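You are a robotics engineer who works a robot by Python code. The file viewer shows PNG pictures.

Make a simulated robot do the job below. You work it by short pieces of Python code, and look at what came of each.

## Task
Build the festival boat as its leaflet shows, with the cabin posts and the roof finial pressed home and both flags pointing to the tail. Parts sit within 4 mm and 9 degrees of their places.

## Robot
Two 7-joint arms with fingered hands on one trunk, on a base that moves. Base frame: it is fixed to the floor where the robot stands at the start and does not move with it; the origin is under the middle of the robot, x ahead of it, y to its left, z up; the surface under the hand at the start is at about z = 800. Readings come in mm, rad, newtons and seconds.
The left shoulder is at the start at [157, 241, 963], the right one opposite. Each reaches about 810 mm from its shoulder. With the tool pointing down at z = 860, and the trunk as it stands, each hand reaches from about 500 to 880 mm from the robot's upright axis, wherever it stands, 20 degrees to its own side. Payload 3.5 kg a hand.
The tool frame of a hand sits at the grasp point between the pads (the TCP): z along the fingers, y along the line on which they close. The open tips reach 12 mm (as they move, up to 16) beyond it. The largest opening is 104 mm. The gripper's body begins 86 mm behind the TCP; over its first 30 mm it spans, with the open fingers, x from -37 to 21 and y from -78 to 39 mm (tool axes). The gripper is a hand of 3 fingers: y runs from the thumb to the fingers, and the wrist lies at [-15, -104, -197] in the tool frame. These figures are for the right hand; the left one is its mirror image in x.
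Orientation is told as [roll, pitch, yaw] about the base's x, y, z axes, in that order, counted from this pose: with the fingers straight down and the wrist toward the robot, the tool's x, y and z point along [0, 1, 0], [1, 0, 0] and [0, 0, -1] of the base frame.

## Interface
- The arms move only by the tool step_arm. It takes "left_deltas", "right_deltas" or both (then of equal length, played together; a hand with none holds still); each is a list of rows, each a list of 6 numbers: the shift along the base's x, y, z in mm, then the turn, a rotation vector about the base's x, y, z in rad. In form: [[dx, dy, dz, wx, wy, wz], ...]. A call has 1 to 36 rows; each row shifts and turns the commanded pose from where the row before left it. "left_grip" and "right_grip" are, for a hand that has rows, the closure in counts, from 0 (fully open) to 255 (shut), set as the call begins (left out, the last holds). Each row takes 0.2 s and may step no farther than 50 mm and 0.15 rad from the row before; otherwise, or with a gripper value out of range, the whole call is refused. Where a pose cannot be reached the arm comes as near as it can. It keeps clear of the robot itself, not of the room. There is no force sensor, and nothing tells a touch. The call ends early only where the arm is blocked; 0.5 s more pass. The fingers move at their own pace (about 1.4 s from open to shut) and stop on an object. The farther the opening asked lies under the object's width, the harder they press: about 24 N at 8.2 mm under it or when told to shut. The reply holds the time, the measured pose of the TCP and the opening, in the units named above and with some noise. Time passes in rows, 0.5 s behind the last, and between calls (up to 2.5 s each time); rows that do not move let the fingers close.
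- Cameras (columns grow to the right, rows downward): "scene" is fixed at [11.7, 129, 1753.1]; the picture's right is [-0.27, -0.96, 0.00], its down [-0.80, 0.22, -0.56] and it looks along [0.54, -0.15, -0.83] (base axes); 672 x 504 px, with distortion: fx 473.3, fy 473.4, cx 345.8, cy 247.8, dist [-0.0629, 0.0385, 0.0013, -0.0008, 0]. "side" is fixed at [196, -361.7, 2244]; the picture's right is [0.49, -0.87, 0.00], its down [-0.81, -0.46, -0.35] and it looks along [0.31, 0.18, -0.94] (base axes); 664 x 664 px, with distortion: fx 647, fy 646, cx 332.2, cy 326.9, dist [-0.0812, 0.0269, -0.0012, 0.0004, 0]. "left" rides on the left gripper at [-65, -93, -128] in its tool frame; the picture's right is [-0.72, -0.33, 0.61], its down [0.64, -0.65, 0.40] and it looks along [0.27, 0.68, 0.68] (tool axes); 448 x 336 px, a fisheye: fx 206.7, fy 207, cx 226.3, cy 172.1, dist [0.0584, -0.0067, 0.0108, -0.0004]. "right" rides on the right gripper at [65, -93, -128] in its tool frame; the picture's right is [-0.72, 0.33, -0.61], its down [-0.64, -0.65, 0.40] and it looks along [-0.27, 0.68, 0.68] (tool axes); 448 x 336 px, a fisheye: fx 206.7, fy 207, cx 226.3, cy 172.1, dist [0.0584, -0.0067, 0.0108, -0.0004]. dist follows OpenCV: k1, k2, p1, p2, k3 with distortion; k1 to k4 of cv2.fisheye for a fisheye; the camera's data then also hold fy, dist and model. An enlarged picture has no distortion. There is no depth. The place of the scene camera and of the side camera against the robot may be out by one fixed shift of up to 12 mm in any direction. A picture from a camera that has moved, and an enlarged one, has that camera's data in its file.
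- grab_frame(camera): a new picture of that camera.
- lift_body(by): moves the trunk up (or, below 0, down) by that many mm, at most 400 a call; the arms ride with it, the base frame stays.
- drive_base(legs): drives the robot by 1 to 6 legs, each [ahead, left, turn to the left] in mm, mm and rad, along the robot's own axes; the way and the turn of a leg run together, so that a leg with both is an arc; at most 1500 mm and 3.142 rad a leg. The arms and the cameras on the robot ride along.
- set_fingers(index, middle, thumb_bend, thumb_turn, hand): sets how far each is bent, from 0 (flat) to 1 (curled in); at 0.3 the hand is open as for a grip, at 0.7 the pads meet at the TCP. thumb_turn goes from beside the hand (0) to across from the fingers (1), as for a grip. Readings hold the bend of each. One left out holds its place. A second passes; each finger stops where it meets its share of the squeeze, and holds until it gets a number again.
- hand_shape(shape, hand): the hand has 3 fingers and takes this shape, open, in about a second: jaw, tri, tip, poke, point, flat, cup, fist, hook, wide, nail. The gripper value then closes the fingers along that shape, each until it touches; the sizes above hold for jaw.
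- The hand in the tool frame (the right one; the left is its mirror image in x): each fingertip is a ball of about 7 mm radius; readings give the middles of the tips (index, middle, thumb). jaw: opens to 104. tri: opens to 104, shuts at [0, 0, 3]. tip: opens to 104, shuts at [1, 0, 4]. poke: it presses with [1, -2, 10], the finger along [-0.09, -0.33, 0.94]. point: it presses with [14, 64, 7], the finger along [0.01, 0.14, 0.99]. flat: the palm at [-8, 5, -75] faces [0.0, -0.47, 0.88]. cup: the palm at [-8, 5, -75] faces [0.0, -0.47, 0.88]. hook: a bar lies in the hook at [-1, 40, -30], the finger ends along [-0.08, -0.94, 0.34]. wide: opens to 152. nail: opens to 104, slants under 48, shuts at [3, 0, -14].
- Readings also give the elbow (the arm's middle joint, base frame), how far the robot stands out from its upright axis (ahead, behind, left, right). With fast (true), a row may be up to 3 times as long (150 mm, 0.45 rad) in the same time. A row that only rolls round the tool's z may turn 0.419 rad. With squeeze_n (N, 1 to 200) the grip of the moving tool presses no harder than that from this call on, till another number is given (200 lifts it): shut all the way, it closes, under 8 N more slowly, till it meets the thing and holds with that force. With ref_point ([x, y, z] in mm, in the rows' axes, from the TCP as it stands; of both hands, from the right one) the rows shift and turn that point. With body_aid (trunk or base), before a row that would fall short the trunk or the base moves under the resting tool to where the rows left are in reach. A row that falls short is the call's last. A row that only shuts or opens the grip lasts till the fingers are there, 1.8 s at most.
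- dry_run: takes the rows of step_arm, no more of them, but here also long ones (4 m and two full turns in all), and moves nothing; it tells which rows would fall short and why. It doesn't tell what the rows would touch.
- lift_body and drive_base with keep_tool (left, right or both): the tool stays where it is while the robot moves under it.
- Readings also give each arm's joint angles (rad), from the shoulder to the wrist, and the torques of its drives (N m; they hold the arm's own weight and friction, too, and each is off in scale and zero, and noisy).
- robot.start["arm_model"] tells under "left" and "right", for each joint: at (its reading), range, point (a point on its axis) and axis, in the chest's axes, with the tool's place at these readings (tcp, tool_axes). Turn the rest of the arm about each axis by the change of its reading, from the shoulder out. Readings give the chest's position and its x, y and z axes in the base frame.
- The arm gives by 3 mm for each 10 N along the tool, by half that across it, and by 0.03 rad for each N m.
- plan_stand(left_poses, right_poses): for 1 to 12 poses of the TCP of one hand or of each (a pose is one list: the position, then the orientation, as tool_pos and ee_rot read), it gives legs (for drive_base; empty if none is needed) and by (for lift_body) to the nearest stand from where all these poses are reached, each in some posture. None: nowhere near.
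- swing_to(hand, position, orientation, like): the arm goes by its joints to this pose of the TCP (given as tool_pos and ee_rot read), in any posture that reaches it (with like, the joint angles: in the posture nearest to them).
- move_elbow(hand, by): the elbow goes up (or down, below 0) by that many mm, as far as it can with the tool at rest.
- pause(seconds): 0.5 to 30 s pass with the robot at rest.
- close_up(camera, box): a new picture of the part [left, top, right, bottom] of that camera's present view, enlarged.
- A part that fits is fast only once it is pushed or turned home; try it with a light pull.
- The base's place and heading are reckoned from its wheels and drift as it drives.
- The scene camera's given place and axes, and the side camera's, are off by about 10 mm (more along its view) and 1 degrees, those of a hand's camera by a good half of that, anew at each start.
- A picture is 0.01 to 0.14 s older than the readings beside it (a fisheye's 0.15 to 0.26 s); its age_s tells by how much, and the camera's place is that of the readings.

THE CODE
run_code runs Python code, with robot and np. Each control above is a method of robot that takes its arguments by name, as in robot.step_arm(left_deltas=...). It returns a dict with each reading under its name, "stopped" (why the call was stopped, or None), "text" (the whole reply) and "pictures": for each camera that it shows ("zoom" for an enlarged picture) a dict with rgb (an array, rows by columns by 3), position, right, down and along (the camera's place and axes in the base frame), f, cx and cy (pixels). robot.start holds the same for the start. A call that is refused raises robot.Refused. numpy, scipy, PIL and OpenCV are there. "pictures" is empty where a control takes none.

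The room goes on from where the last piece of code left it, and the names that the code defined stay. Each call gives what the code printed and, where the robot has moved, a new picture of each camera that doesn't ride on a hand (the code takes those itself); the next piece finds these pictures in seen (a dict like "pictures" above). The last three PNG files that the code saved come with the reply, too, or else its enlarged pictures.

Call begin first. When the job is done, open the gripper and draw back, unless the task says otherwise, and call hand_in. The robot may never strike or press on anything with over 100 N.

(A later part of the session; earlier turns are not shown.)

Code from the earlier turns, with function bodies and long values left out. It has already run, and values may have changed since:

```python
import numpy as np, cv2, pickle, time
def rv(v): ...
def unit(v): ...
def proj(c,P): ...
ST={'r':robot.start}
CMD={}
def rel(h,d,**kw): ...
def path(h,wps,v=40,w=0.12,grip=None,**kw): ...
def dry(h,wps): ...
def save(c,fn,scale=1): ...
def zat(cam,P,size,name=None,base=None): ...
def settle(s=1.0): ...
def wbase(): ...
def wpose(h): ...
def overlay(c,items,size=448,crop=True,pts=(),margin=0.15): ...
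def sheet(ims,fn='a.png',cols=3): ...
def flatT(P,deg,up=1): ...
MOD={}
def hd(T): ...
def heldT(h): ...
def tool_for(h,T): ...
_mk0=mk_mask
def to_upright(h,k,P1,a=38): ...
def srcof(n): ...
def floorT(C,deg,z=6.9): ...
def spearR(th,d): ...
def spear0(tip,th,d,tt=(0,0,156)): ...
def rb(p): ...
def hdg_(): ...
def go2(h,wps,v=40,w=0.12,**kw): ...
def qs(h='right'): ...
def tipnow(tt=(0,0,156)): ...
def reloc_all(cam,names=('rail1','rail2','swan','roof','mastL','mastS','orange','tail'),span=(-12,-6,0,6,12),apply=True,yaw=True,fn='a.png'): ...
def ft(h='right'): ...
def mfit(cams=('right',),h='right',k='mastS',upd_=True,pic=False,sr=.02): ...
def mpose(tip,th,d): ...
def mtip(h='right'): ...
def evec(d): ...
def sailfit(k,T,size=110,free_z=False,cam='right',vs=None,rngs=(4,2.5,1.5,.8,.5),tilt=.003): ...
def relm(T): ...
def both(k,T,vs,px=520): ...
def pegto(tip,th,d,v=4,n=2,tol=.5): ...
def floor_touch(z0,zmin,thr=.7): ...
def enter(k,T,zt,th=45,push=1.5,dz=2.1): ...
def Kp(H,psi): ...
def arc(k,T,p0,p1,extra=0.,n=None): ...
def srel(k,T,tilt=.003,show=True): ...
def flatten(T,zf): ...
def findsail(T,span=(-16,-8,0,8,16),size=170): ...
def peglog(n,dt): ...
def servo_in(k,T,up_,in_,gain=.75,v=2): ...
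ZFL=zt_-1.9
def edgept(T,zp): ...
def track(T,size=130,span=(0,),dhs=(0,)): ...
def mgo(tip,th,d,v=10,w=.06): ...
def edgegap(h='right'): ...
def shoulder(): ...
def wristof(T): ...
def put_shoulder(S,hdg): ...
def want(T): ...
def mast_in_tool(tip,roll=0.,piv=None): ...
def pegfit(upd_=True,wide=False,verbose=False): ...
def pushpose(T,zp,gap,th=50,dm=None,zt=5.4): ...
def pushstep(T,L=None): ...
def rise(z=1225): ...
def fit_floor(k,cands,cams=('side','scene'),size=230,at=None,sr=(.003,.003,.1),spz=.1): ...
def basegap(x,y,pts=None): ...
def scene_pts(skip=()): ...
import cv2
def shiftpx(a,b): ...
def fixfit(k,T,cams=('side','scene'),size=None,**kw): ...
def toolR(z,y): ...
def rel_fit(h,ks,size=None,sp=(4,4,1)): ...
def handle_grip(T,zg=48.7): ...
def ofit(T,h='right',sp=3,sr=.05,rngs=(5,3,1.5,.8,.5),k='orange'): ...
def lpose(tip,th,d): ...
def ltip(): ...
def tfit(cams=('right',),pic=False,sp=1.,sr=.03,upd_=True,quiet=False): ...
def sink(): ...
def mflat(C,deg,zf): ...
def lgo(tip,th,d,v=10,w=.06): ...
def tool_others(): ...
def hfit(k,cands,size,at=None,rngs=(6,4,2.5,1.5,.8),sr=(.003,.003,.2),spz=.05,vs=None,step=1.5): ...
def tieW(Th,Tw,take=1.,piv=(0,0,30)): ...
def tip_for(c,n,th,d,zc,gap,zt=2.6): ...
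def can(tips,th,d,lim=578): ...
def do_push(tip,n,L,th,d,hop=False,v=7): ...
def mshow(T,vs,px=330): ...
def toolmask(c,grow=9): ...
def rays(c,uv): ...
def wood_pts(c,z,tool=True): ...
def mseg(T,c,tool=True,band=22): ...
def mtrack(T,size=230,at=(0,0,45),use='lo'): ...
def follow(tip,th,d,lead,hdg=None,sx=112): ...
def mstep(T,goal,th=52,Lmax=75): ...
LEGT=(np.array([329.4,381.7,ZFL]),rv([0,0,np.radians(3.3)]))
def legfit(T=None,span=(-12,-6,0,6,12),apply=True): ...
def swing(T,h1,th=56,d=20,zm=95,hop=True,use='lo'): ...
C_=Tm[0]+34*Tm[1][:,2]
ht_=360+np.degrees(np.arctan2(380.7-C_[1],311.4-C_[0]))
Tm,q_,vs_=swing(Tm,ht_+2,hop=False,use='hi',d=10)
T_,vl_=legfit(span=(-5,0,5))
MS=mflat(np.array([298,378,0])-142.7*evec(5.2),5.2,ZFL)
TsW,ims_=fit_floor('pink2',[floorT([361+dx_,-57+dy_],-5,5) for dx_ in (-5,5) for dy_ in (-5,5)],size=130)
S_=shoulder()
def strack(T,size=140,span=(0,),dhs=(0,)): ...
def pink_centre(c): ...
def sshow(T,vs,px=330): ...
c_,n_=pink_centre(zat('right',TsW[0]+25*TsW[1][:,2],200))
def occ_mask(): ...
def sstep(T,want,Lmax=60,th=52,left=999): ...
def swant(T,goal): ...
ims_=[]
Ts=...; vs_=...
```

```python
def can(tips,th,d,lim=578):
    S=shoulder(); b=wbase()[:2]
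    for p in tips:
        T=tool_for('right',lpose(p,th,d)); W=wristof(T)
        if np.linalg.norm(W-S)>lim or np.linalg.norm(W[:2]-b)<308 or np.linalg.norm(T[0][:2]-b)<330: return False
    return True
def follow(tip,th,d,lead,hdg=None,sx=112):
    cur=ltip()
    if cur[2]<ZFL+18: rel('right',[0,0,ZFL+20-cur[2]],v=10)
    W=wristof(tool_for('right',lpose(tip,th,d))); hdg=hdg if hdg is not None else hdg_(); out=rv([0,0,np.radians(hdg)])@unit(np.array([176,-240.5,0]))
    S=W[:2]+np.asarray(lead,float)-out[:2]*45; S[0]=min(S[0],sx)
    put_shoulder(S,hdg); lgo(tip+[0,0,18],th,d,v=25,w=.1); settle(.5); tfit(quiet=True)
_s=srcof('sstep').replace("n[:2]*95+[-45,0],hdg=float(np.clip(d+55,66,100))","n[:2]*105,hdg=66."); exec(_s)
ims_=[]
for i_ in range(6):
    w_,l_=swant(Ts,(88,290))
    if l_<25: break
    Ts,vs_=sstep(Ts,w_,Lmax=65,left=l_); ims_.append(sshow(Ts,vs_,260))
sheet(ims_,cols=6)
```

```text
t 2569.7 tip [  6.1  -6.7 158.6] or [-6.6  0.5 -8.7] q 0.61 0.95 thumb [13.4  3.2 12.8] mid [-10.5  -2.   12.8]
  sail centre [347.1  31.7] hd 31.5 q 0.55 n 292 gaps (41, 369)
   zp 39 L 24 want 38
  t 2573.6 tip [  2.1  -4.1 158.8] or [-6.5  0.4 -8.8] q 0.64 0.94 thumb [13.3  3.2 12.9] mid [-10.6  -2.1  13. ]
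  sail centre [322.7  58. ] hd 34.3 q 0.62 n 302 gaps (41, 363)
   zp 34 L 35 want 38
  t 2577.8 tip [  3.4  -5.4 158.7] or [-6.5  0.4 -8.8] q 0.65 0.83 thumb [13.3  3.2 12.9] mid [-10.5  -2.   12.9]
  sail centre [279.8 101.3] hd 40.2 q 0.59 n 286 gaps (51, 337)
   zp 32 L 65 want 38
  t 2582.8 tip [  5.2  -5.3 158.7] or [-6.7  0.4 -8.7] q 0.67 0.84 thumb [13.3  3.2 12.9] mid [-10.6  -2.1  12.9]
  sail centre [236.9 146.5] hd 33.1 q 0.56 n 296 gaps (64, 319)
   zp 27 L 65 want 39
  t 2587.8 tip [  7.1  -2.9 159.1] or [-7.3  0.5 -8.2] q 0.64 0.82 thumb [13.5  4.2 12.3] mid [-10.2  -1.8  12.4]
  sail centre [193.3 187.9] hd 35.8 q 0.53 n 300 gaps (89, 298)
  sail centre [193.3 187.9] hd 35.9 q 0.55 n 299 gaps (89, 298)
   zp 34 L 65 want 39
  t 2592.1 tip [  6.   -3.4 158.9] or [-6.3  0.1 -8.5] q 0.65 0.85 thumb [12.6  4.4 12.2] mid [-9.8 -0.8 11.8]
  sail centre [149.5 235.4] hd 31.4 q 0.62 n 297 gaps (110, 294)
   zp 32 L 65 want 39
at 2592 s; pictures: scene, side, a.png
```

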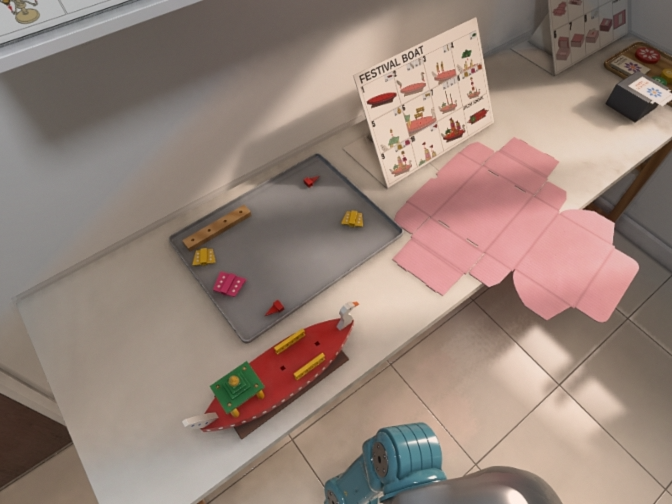

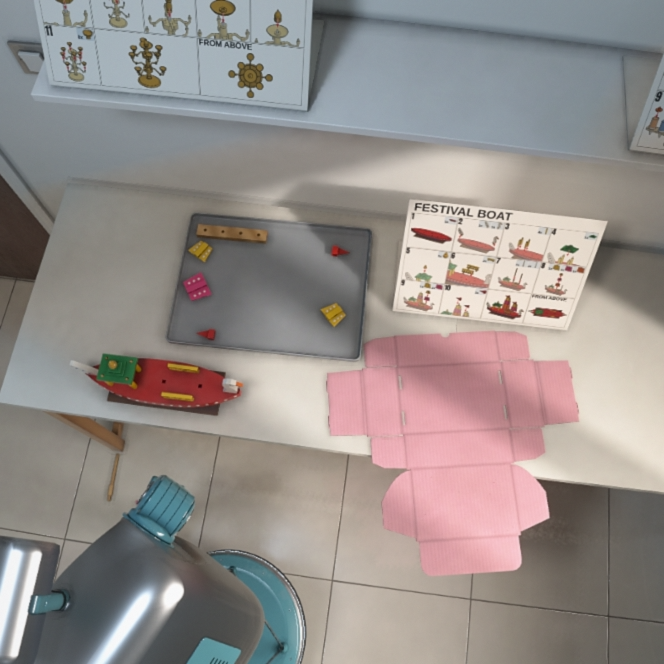

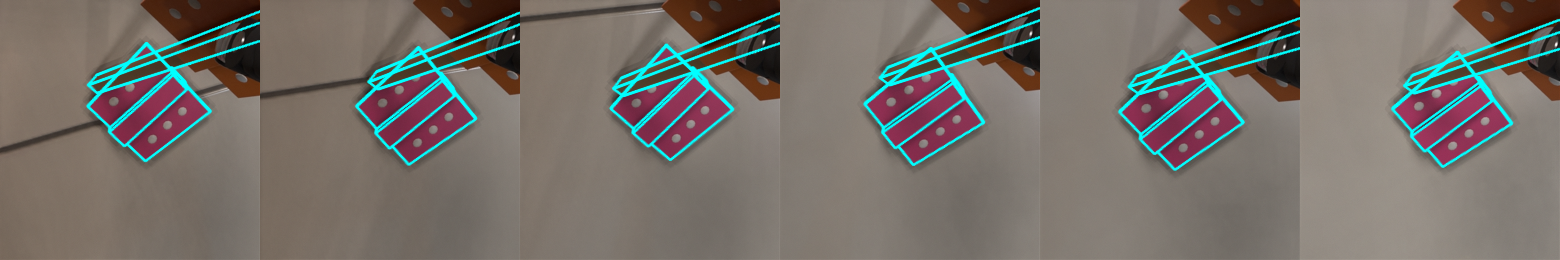

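```python
ims_=[]
Ts,vs_=sstep(Ts,swant(Ts,(100,298))[0],Lmax=75); ims_.append(sshow(Ts,vs_,300))
for i_ in range(2):
    if (Ts[0]+25*Ts[1][:,2])[1]>335: break
    Ts,vs_=sstep(Ts,5.-4,Lmax=20); ims_.append(sshow(Ts,vs_,300))
sheet(ims_,cols=4); print(wbase(),shoulder())
```

```text
base [-323.66  138.71    1.16] chest z 909.0
  sail centre [147.2 238.1] hd 31.5 q 0.61 n 287 gaps (166, 258)
  t 2604.4 tip [ 11.   -4.3 158.7] or [-6.8  0.7 -8.2] q 0.60 0.88 thumb [13.2  4.5 12.1] mid [-10.   -1.3  12.7]
  sail centre [ 97.1 299.1] hd 14.3 q 0.07 n 349 gaps (195, 238)
  sail centre [116.5 289.8] hd 14.3 q 0.47 n 301 gaps (195, 238)
   zp 28 L 75 want 31
  t 2609.3 tip [  7.2  -4.6 158.7] or [-6.3  0.8 -8.5] q 0.58 0.86 thumb [13.3  4.1 12.3] mid [-10.   -1.3  13. ]
  sail centre [111.  315.8] hd 6.5 q 0.62 n 305 gaps (207, 238)
   zp 18 L 35 want 1
  t 2612.4 tip [  7.7  -4.3 158.8] or [-6.4  0.8 -8.4] q 0.61 0.83 thumb [13.3  4.2 12.2] mid [-9.9 -1.3 12.9]
  sail centre [105.6 333.8] hd 3.4 q 0.50 n 301 gaps (214, 236)
  sail centre [105.7 333.9] hd 3.4 q 0.51 n 301 gaps (214, 236)
   zp 23 L 20 want 1
[-323.93  139.29    1.16] [-30.15 213.98 899.4 ]
at 2612 s; pictures: scene, side, a.png
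```

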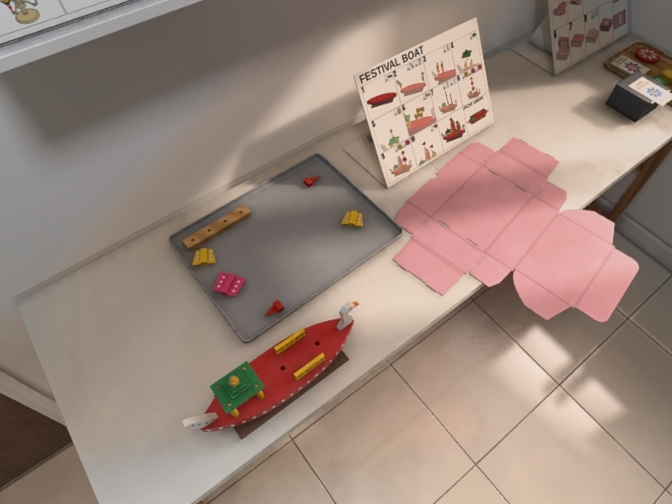

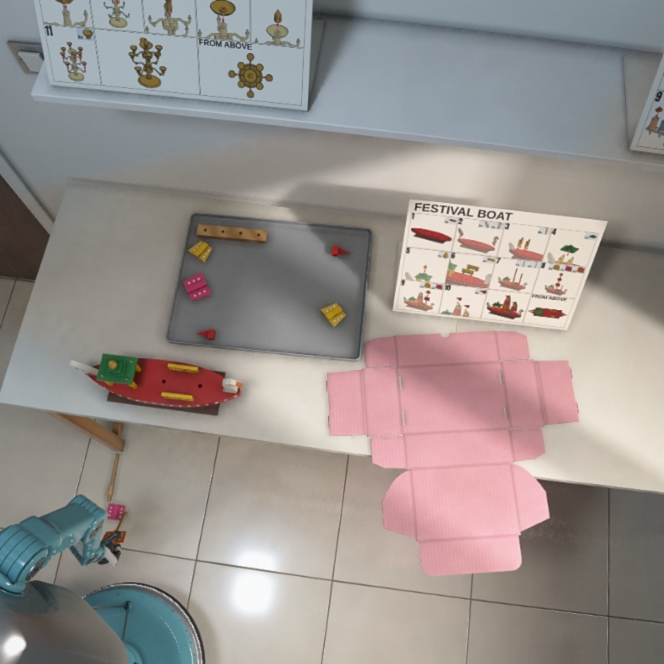

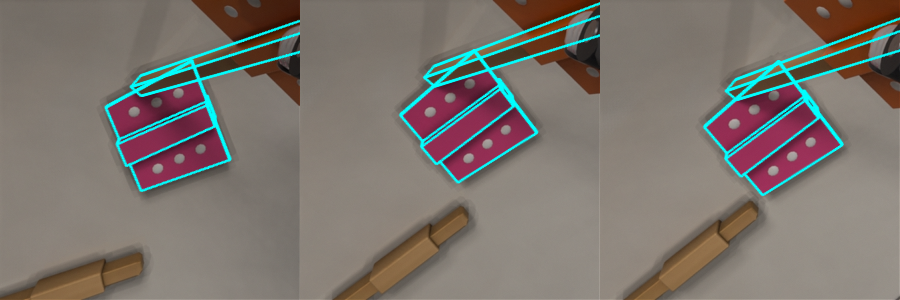

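```python
def pair(Ts,Tm,size=150,show=True):
    C=Tm[0]-15*Tm[1][:,2]; vs=[zat('right',C,size)]
    s=mseg(Tm,vs[0],band=14); o,d,lo,hi=s; c=[mflat(o+evec(d)*(lo+21),d,ZFL),Tm]
    T2,q,_,i=hfit('mastS',c,size,vs=vs,rngs=(3,1.5,.8,.5),sr=(.003,.003,.05),step=1.); Tm=mflat(T2[0],hd(T2),ZFL)
    T3,q2,_,i2=hfit('pink2',[Ts],size,vs=vs,rngs=(4,2.5,1.5,.8,.5),step=1.); Ts=flatten(T3,ZFL)
    m=Tm[1].T@(Ts[0]+49.8*Ts[1][:,2]-(Tm[0]-20*Tm[1][:,2]))
    print('  front mouth: left %.2f gap %.2f  hd sail %.1f mast %.1f  q %.2f %.2f'%(-m[1],-m[2],hd(Ts),hd(Tm),q,q2),'peg tip',(Tm[0]-20*Tm[1][:,2])[:2].round(1))
    return Ts,Tm,np.array([-m[1],-m[2],hd(Ts)-hd(Tm)]),vs
def pshow(Ts,Tm,vs,px=400): return overlay(vs[0],[(MOD['pink2'],Ts),(MOD['mastS'],Tm)],px,crop=False)
Ts,MS,e_,vs_=pair(Ts,MS); ims_=[pshow(Ts,MS,vs_)]
def side_push(T,L,zp,th=52,v=4):
    d=hd(T)+6.9; n=evec(d+90); tip=tip_for(edgept(T,zp),n,th,d,7,2.5,zt=3.2); do_push(tip,n,L+2.5,th,d,v=v); return flatT(T[0]+n*L*.8,hd(T))
if e_[1]>2.5:
    Te=side_push(Ts,-e_[0]-8,29.5); Te,q_,_=strack(Te,dhs=(-5,0,5)); Ts,MS,e_,vs_=pair(Te,MS); ims_.append(pshow(Ts,MS,vs_))
sheet(ims_)
```

```text
front mouth: left -30.81 gap 8.24  hd sail 3.4 mast 4.5  q 0.66 0.53 peg tip [136.2 366.7]
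  t 2616.4 tip [  8.7  -2.  158.9] or [-6.2  0.5 -8.3] q 0.62 0.86 thumb [13.2  3.7 11.9] mid [-10.1  -1.3  12.9]
  sail centre [102.5 354.2] hd 1.5 q 0.49 n 298 gaps (219, 233)
  front mouth: left -9.94 gap 10.11  hd sail 1.6 mast 4.6  q 0.67 0.51 peg tip [136.6 365.5]
at 2616 s; pictures: scene, side, a.png
```

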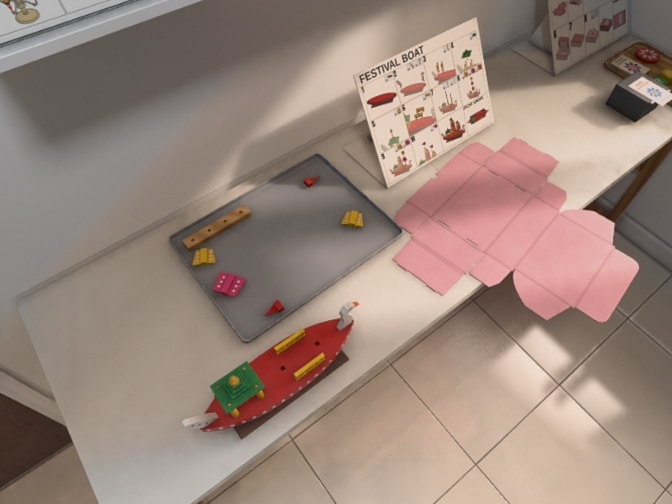

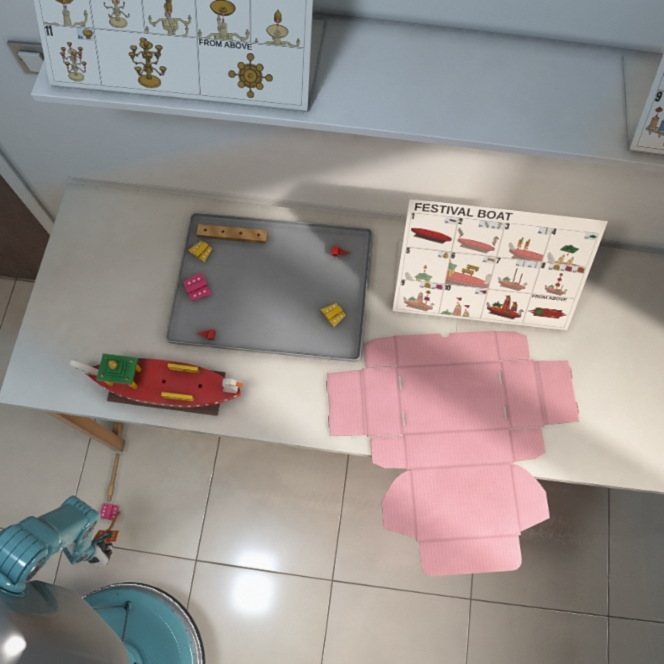

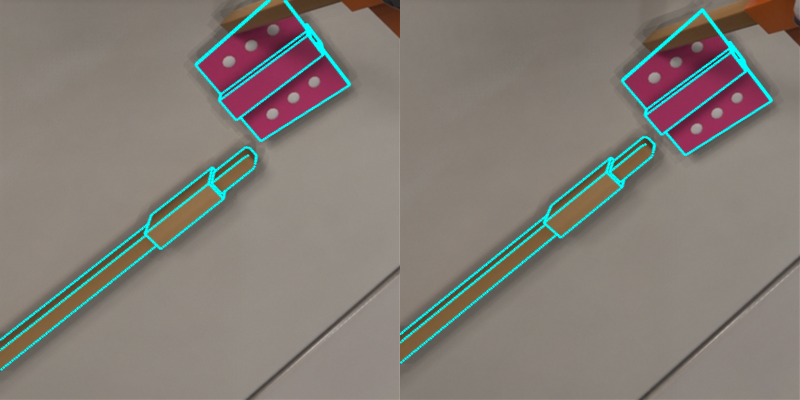

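```python
Te=side_push(Ts,6.5,38,v=3); Ts,MS,e_,vs_=pair(Te,MS)
for i_ in range(5):
    if e_[0]>-.6: break
    n_=evec(hd(Ts)+96.9); s_=min(2.,max(.6,-e_[0]*.6)); rel('right',n_*s_,v=1.5); settle(.5); tfit(quiet=True); Ts,MS,e_,vs_=pair((Ts[0]+n_*s_*.7,Ts[1]),MS)
rel('right',-evec(hd(Ts)+96.9)*8,v=4); rel('right',[0,0,20],v=10); settle(.5); tfit(); Ts,MS,e_,vs_=pair(Ts,MS); save(pshow(Ts,MS,vs_,500),'a.png')
```

```text
t 2619.3 tip [  8.4  -4.1 158.8] or [-6.5  0.8 -8.3] q 0.63 0.81 thumb [13.4  4.1 12.2] mid [-9.9 -1.2 12.8]
  front mouth: left -5.06 gap 10.32  hd sail 4.2 mast 4.6  q 0.69 0.53 peg tip [136.6 365.8]
  front mouth: left -0.68 gap 11.17  hd sail 5.5 mast 4.6  q 0.67 0.62 peg tip [137.1 366.2]
  front mouth: left -0.67 gap 11.05  hd sail 5.5 mast 4.6  q 0.67 0.55 peg tip [136.8 365.9]
  front mouth: left -0.67 gap 11.11  hd sail 5.5 mast 4.6  q 0.67 0.55 peg tip [136.8 365.9]
  front mouth: left -0.33 gap 11.12  hd sail 5.1 mast 4.6  q 0.68 0.52 peg tip [136.4 366. ]
  t 2625.7 tip [  6.2  -5.5 158.7] or [-5.9  0.8 -8.6] q 0.65 0.87 thumb [13.3  3.6 12.5] mid [-10.1  -1.4  13.1]
  front mouth: left 0.21 gap 11.22  hd sail 5.4 mast 4.5  q 0.67 0.61 peg tip [137.2 365.7]
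at 2626 s; pictures: scene, side, a.png
```

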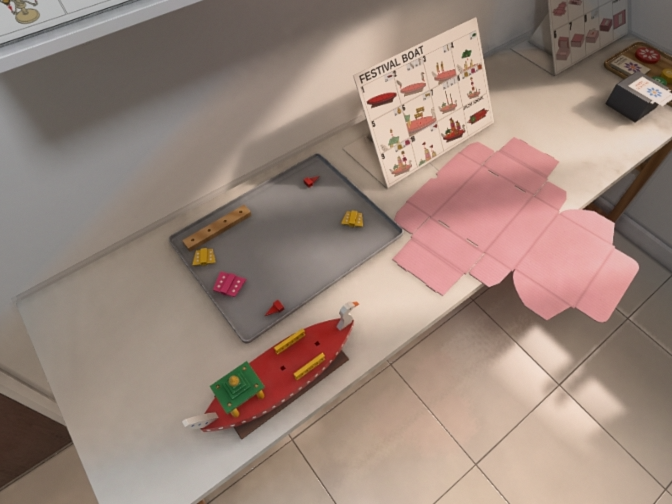

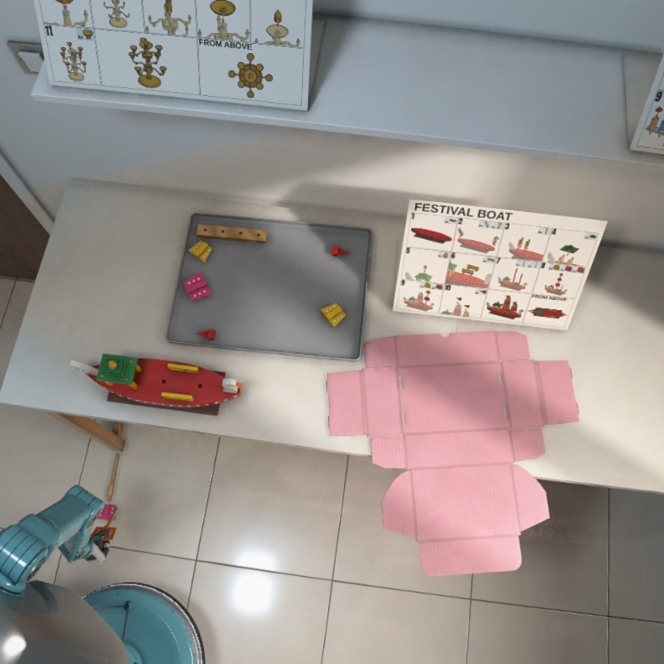

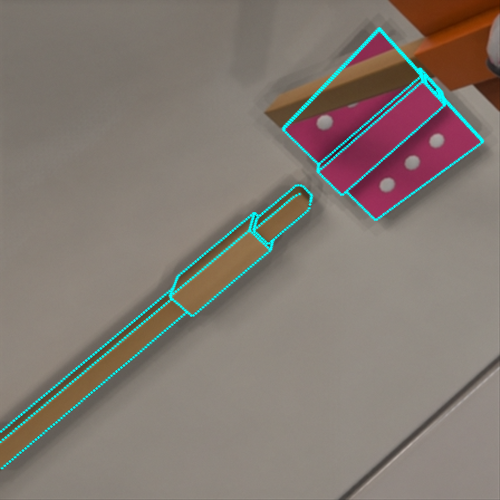

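```python
put_shoulder(np.array([-150,357]),hdg_()); tfit(quiet=True); d_=hd(Ts)
lgo(Ts[0]*[1,1,0]-16*evec(d_)+[0,0,ZFL+18],46,d_,v=20); settle(.5); tfit(); qs()
Ts,q_,vs_=strack(Ts,span=(-5,0,5)); sh_=Ts[0]-(MS[0]-81*MS[1][:,2]); MS=(MS[0]+sh_*[1,1,0],MS[1]); Ts,MS,e_,vs_=pair(Ts,MS); ims_=[pshow(Ts,MS,vs_)]
T_,vl_=legfit((LEGT[0]+sh_*[1,1,0],LEGT[1]),span=(-5,0,5)); ims_.append(overlay(vl_[0],[(MOD['leg'],T_),(MOD['mastS'],MS)],400,crop=False)); LEGR=T_
print('gap to leg',(LEGR[1].T@(MS[0]+142.7*MS[1][:,2]-LEGR[0]))[:2]+[18,0])
for p_,th_ in (([70,360,5],46),([122,364,5],46),([140,366,93],27),([165,368,80],27),([200,371,160],10),([190,370,260],-5)):
    print(p_,dry('right',[tool_for('right',lpose(p_,th_,5))]).split('\n')[0][:150])
sheet(ims_)
```

```text
base [-449.02  292.06    1.17] chest z 908.0
  t 2630.2 tip [  6.2  -3.  159. ] or [-6.3  0.6 -8.4] q 0.69 0.93 thumb [13.3  4.1 12. ] mid [-10.   -1.2  13. ]
 q [ 0.44  0.5  -1.46  0.87 -0.09 -0.44 -0.65] elb [-41. 333. 622.] tcp [-49.2 342.8 135.2] chest [-380.  446.  908.] [-3.0, 751.0] [625.0, 240.0, 582.0, 425.0]
  sail centre [ 98.4 367.8] hd 5.8 q 0.61 n 370 gaps (315, 304)
  front mouth: left 0.57 gap 10.81  hd sail 5.9 mast 4.8  q 0.64 0.53 peg tip [133.8 370.6]
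  leg [-4.6  7.7 -0. ] yaw -1.1 130 201
gap to leg [-11.07  -4.06]
[70, 360, 5] every row is in reach
[122, 364, 5] every row is in reach
[140, 366, 93] every row is in reach
[165, 368, 80] every row is in reach
[200, 371, 160] every row is in reach
[190, 370, 260] every row is in reach
at 2630 s; pictures: scene, side, a.png
```

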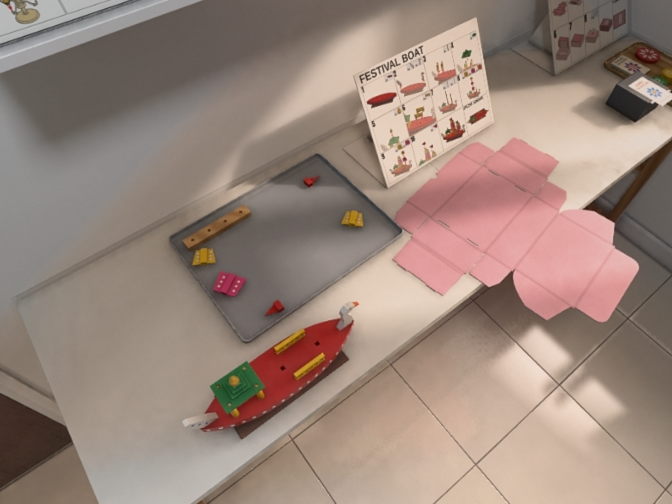

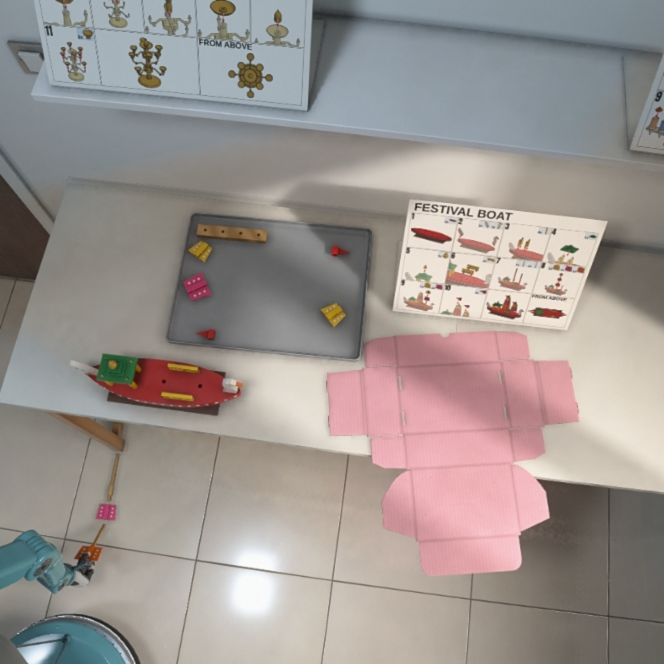

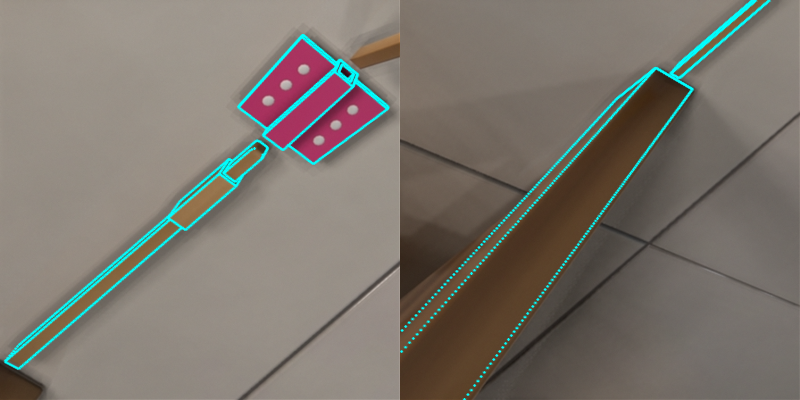

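```python
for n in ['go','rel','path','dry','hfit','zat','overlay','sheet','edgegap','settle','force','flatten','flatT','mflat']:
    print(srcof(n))
tfit()
Ts,MS,m,vs=pair(Ts,MS)
print(ltip(), wpose('right'), edgegap())
v2=zat('right',np.array([80,365,8.]),110)
v3=zat('right',np.array([280,383,8.]),140)
sheet([pshow(Ts,MS,vs,500),overlay(v2,[(MOD['pink2'],Ts),(MOD['mastL'],heldT('right'))],500,crop=False),overlay(v3,[(MOD['mastS'],MS)],500,crop=False)])
```

```text
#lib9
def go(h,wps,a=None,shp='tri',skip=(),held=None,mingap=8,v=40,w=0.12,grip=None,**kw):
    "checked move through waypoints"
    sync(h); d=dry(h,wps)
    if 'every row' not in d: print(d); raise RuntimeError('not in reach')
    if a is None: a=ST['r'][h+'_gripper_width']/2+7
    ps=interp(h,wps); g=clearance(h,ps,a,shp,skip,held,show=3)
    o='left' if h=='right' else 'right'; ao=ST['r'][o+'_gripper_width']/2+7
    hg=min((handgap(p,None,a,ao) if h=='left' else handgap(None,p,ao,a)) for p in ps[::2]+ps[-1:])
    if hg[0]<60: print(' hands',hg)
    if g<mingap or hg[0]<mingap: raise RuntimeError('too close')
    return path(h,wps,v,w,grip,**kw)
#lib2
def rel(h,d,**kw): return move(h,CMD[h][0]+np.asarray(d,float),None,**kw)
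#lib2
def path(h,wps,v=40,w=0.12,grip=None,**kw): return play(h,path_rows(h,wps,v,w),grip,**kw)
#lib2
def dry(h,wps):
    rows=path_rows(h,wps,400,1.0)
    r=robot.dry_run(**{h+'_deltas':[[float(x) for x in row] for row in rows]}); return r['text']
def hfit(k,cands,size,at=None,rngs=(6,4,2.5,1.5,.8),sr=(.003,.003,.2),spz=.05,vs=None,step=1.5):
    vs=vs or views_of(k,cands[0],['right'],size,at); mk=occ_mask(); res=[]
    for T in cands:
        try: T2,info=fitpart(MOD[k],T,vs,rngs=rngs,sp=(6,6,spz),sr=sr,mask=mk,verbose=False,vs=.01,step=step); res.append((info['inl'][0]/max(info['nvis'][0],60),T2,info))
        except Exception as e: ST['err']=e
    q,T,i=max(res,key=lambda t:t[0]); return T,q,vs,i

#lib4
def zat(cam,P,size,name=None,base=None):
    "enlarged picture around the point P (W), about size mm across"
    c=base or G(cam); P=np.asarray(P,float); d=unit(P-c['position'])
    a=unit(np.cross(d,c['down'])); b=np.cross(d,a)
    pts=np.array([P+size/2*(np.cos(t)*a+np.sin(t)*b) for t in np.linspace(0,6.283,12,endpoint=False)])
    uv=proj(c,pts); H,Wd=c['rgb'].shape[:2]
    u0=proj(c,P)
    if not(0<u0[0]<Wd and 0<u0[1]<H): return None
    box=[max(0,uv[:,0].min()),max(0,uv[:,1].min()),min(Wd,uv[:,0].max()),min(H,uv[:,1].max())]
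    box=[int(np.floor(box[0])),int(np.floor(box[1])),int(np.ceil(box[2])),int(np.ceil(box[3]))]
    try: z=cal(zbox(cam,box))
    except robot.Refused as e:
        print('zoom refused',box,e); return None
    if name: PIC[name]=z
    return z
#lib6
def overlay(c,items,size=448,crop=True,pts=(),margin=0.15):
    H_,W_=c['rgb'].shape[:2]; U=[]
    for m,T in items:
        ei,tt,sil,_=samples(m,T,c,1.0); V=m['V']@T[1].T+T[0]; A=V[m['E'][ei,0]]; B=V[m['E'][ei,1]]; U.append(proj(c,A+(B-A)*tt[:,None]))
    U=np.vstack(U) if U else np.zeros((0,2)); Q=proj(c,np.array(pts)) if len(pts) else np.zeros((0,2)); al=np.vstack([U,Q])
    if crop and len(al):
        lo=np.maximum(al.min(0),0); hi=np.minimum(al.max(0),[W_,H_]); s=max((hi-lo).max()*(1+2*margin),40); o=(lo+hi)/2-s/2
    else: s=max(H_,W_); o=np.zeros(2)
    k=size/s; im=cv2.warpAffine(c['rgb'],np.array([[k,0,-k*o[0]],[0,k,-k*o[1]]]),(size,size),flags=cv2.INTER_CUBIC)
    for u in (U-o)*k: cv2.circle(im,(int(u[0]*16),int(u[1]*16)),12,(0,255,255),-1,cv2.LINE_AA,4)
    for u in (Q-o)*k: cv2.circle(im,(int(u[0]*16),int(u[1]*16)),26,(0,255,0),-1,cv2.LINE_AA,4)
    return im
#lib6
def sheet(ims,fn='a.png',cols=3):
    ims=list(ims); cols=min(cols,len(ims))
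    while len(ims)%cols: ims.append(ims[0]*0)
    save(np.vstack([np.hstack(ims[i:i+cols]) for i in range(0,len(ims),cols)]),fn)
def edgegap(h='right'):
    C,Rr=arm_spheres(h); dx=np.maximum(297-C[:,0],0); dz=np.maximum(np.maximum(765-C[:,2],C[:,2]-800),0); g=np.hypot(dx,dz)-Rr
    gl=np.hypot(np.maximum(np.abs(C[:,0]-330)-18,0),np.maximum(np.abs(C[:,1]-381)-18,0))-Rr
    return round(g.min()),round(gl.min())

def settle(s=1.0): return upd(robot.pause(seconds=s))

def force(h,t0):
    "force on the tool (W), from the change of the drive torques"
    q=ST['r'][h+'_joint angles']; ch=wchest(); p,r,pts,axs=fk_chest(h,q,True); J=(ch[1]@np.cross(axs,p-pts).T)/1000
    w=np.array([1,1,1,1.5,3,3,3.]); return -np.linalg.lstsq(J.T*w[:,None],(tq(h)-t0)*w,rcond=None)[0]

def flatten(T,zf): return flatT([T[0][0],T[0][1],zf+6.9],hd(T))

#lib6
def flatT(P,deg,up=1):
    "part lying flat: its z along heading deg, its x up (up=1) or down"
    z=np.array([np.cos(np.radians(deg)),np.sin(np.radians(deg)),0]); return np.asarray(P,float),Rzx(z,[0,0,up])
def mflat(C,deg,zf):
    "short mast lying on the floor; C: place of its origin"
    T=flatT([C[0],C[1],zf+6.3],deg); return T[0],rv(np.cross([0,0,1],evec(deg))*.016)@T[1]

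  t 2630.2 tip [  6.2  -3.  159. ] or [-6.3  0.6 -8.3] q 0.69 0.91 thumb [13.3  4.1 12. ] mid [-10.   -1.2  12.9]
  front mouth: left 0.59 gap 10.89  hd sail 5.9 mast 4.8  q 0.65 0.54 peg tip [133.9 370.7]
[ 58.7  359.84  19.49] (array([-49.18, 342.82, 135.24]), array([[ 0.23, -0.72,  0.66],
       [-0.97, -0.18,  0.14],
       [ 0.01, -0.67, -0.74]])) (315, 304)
at 2630 s; pictures: a.png
```

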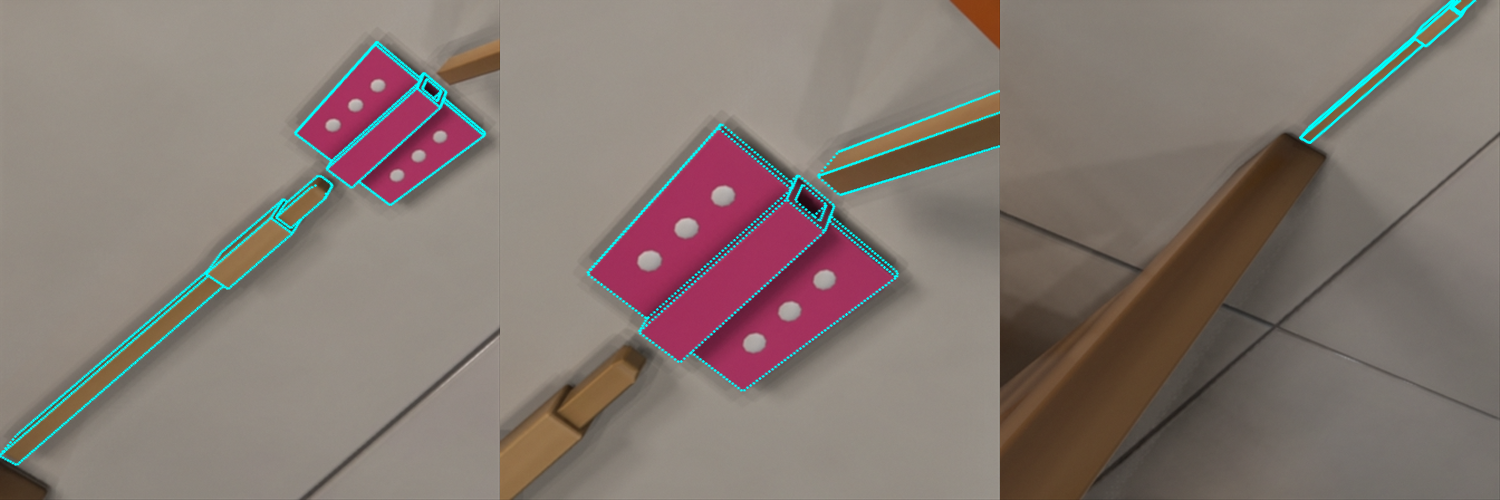

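```python
def mouth_rel(Ts):
    "tip against the rear mouth: along, left, up from the floor"
    t=ltip(); e=evec(hd(Ts)); l=evec(hd(Ts)+90); d=t-Ts[0]; return np.array([d@e,d@l,t[2]-ZFL])
def mview(Ts,size=70,px=450):
    v=zat('right',Ts[0]+evec(hd(Ts))*5,size); return [overlay(v,[(MOD['pink2'],Ts),(MOD['mastL'],heldT('right'))],px,crop=False),overlay(v,[],px,crop=False)]
e=evec(5.6); tip=Ts[0]-e*8; tip[2]=ZFL+8
lgo(tip,46,5.6,v=5); settle(.5); tfit()
Ts,MS,m,vs=pair(Ts,MS); print(mouth_rel(Ts))
sheet(mview(Ts))
```

```text
t 2631.8 tip [  6.2  -3.  158.9] or [-6.3  0.6 -8.4] q 0.69 0.86 thumb [13.2  4.  12.1] mid [-10.   -1.3  13. ]
  front mouth: left 0.57 gap 10.83  hd sail 5.8 mast 4.8  q 0.63 0.58 peg tip [134.7 370.3]
[-8.16  1.4   8.23]
at 2632 s; pictures: scene, side, a.png
```

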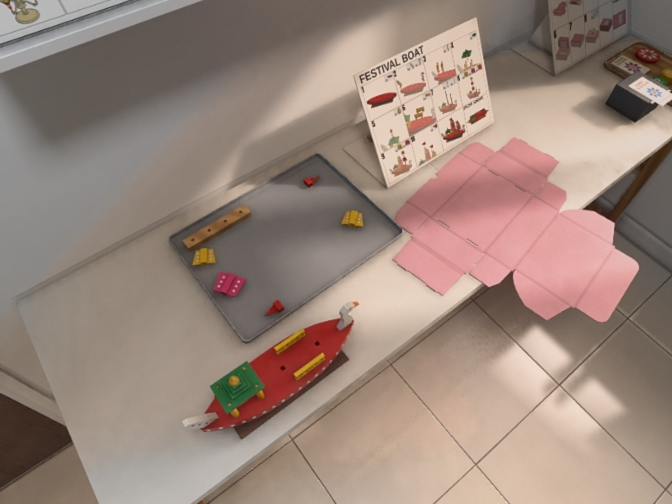

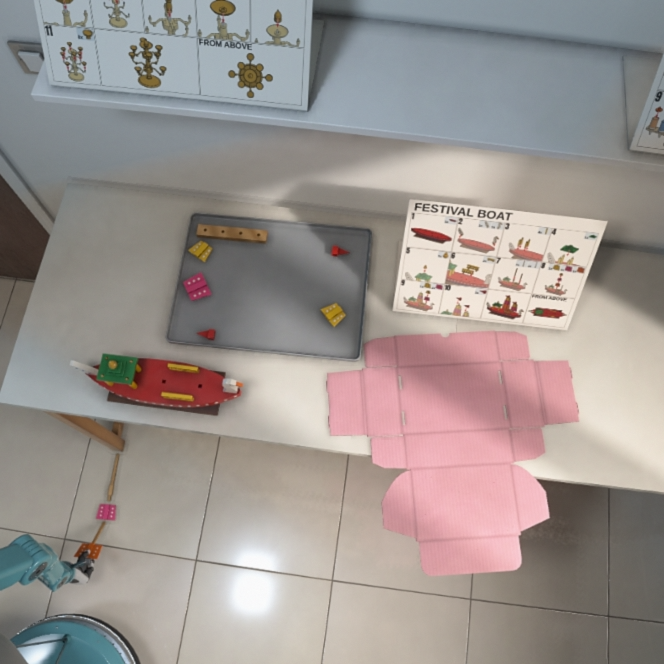

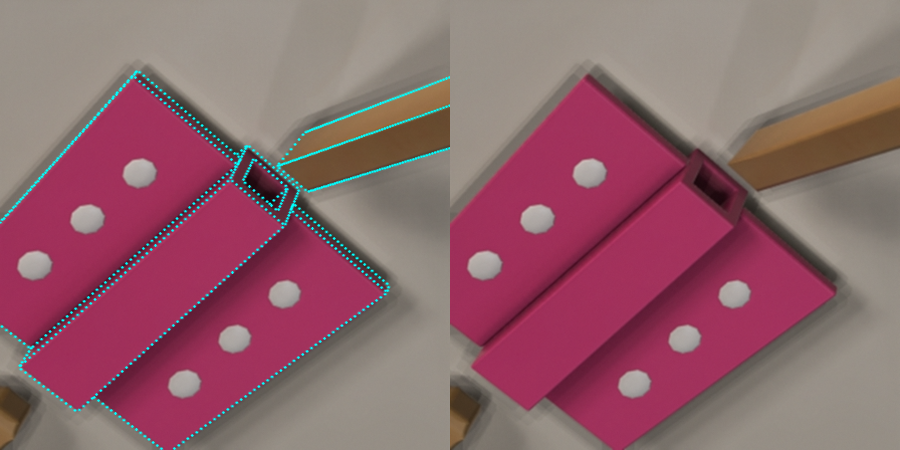

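```python
def to_mouth(goal,Ts,k=1.,v=3):
    m=mouth_rel(Ts); d=(np.array(goal)-m)*k; rel('right',evec(hd(Ts))*d[0]+evec(hd(Ts)+90)*d[1]+[0,0,d[2]],v=v); settle(.5); tfit()
to_mouth([-4.5,0,4.2],Ts)
Ts,MS,m,vs=pair(Ts,MS); print(mouth_rel(Ts))
sheet(mview(Ts,50))
```

```text
t 2633.1 tip [  6.1  -3.3 158.8] or [-6.   0.5 -8.6] q 0.69 0.90 thumb [13.2  3.6 12.2] mid [-10.1  -1.4  13.1]
  front mouth: left 0.53 gap 10.70  hd sail 5.9 mast 4.8  q 0.63 0.50 peg tip [133.8 370.4]
[-3.7  -0.2   2.95]
at 2633 s; pictures: scene, side, a.png
```

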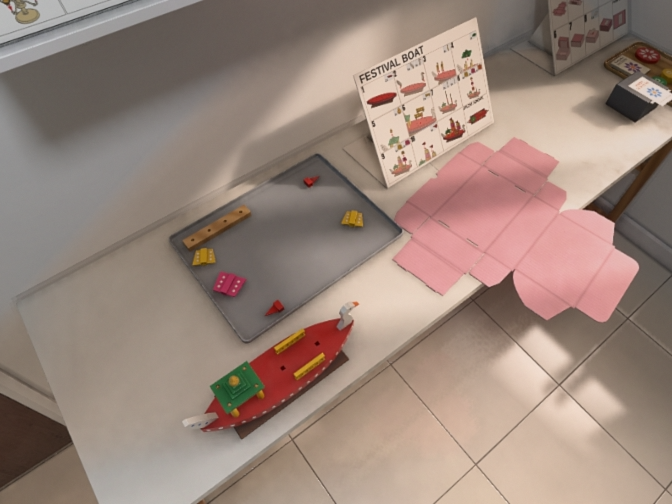

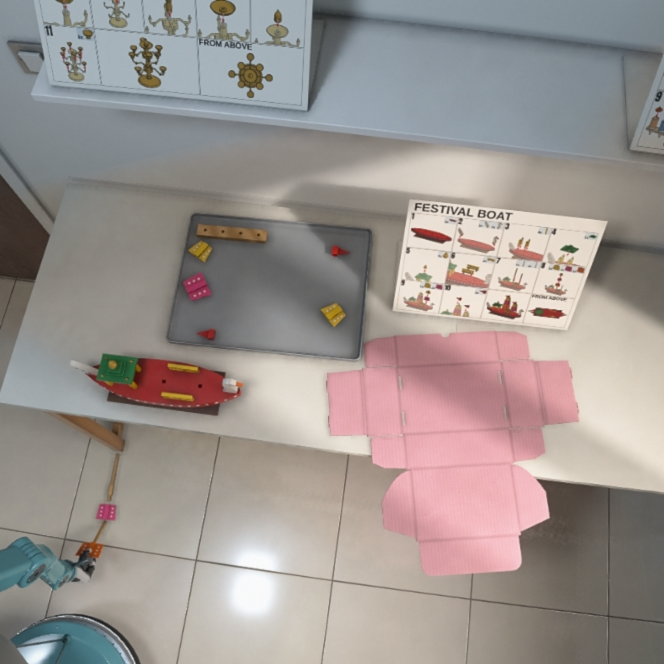

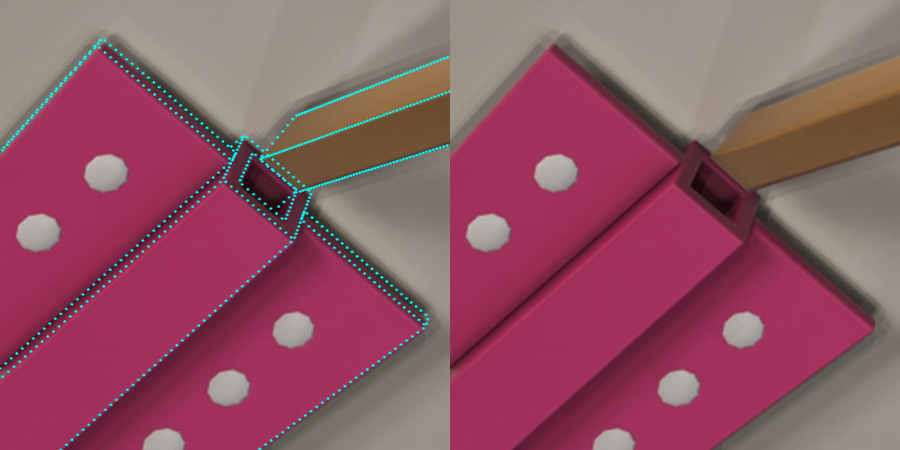

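```python
def fwd(L,side=0,up_=0,v=4,d=None):
    global Ts,MS,m,vs
    d=hd(Ts) if d is None else d
    m0=mouth_rel(Ts); rel('right',evec(d)*L+evec(d+90)*side+[0,0,up_],v=v); settle(.5); tfit()
    adv=max(0,L-max(0,1.3-m0[0])); Ts=(Ts[0]+evec(hd(Ts))*adv,Ts[1])
    Ts,MS,m,vs=pair(Ts,MS); print('  tip at mouth',mouth_rel(Ts).round(2))
fwd(8,0,.8)
sheet(mview(Ts,50)+[pshow(Ts,MS,vs,450)])
```

```text
t 2634.3 tip [  6.2  -1.1 158.9] or [-6.   0.5 -8.5] q 0.67 0.86 thumb [13.2  3.6 12.1] mid [-10.1  -1.4  13.2]
  front mouth: left 0.93 gap 8.90  hd sail 6.3 mast 4.8  q 0.64 0.51 peg tip [135.  370.4]
  tip at mouth [ 0.21 -0.    2.61]
at 2634 s; pictures: scene, side, a.png
```

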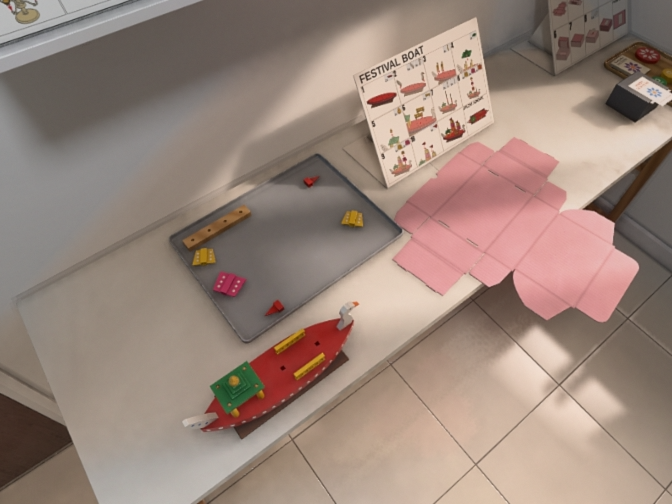

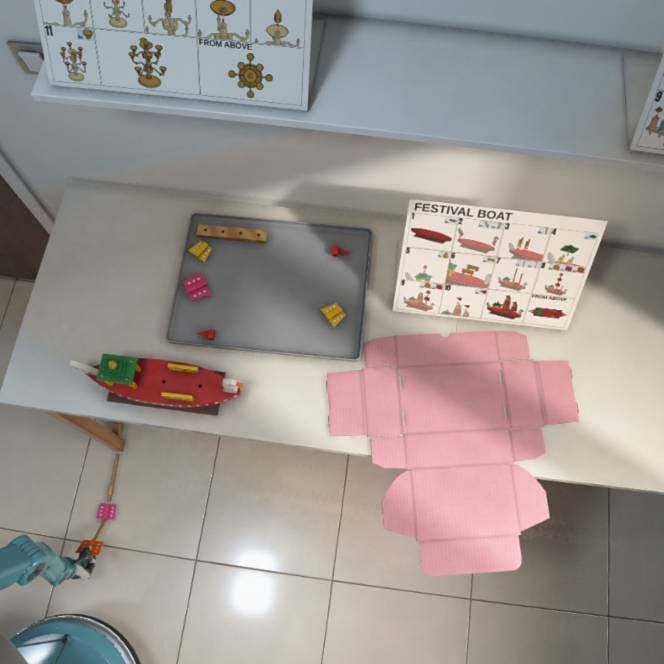

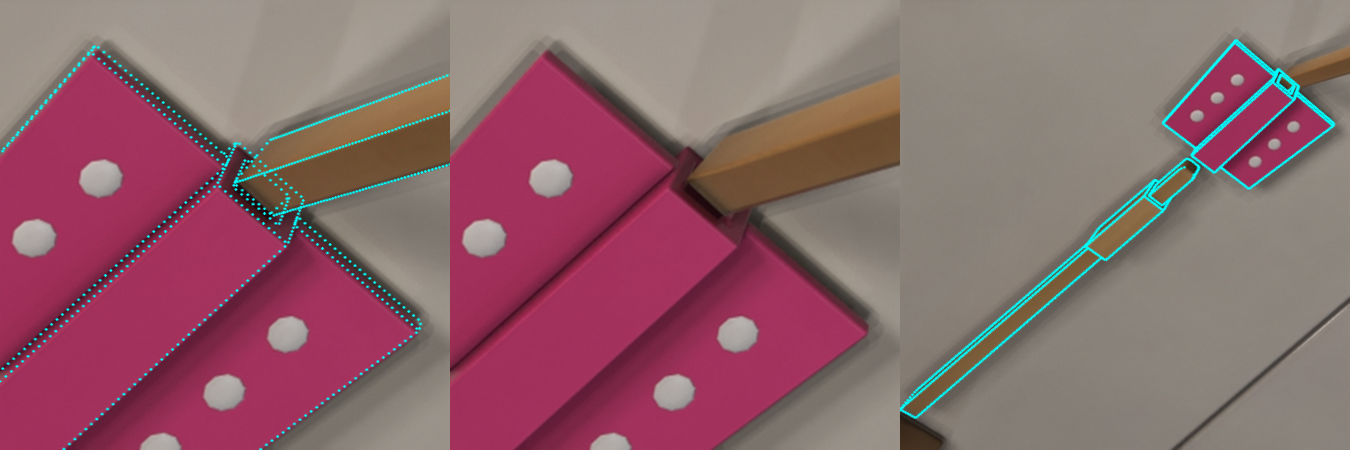

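```python
def tang():
    T=heldT('right'); u=T[1][:,2]; 
    return np.round([np.degrees(np.arcsin(-u[2])),np.degrees(np.arctan2(u[1],u[0])),np.degrees(np.arcsin(T[1][2,1])),np.degrees(np.arctan2(-T[1][0,1],T[1][1,1]))%180],1)
print('theta,head,roll,edge normal',tang())
def turn_tip(dth=0,dd=0,shift=(0,0,0),v=4,w=.04):
    "turn the tool about its tip: dth steeper, dd to the left; and shift"
    tp=ltip(); Pm,Rm=wpose('right'); Pc,Rc=CMD['right']; a=evec(tang()[1]+90)
    Q=rv([0,0,np.radians(dd)])@rv(a*np.radians(dth)); Pn=tp+Q@(Pm-tp)+np.asarray(shift,float)
    wp=[(Pc+(Pn-Pm),Q@Rc)]; t=dry('right',wp)
    if 'every row' not in t: print(t[:300]); raise RuntimeError('reach')
    path('right',wp,v=v,w=w)
turn_tip(0,-1.5,[0,0,.8]); 
fwd(3,0,0,d=3.5)
print(tang())
sheet(mview(Ts,50)+[pshow(Ts,MS,vs,450)])
```

```text
theta,head,roll,edge normal [46.8  5.4  0.8  6.3]
  t 2636.0 tip [  6.3  -1.4 158.9] or [-6.2  0.6 -8.5] q 0.66 0.90 thumb [13.3  4.  12.1] mid [-10.   -1.3  13.2]
  front mouth: left 0.39 gap 5.96  hd sail 5.7 mast 4.8  q 0.65 0.50 peg tip [134.6 370. ]
  tip at mouth [1.17 0.25 4.34]
[46.3  4.3  1.2  5.5]
at 2636 s; pictures: scene, side, a.png
```

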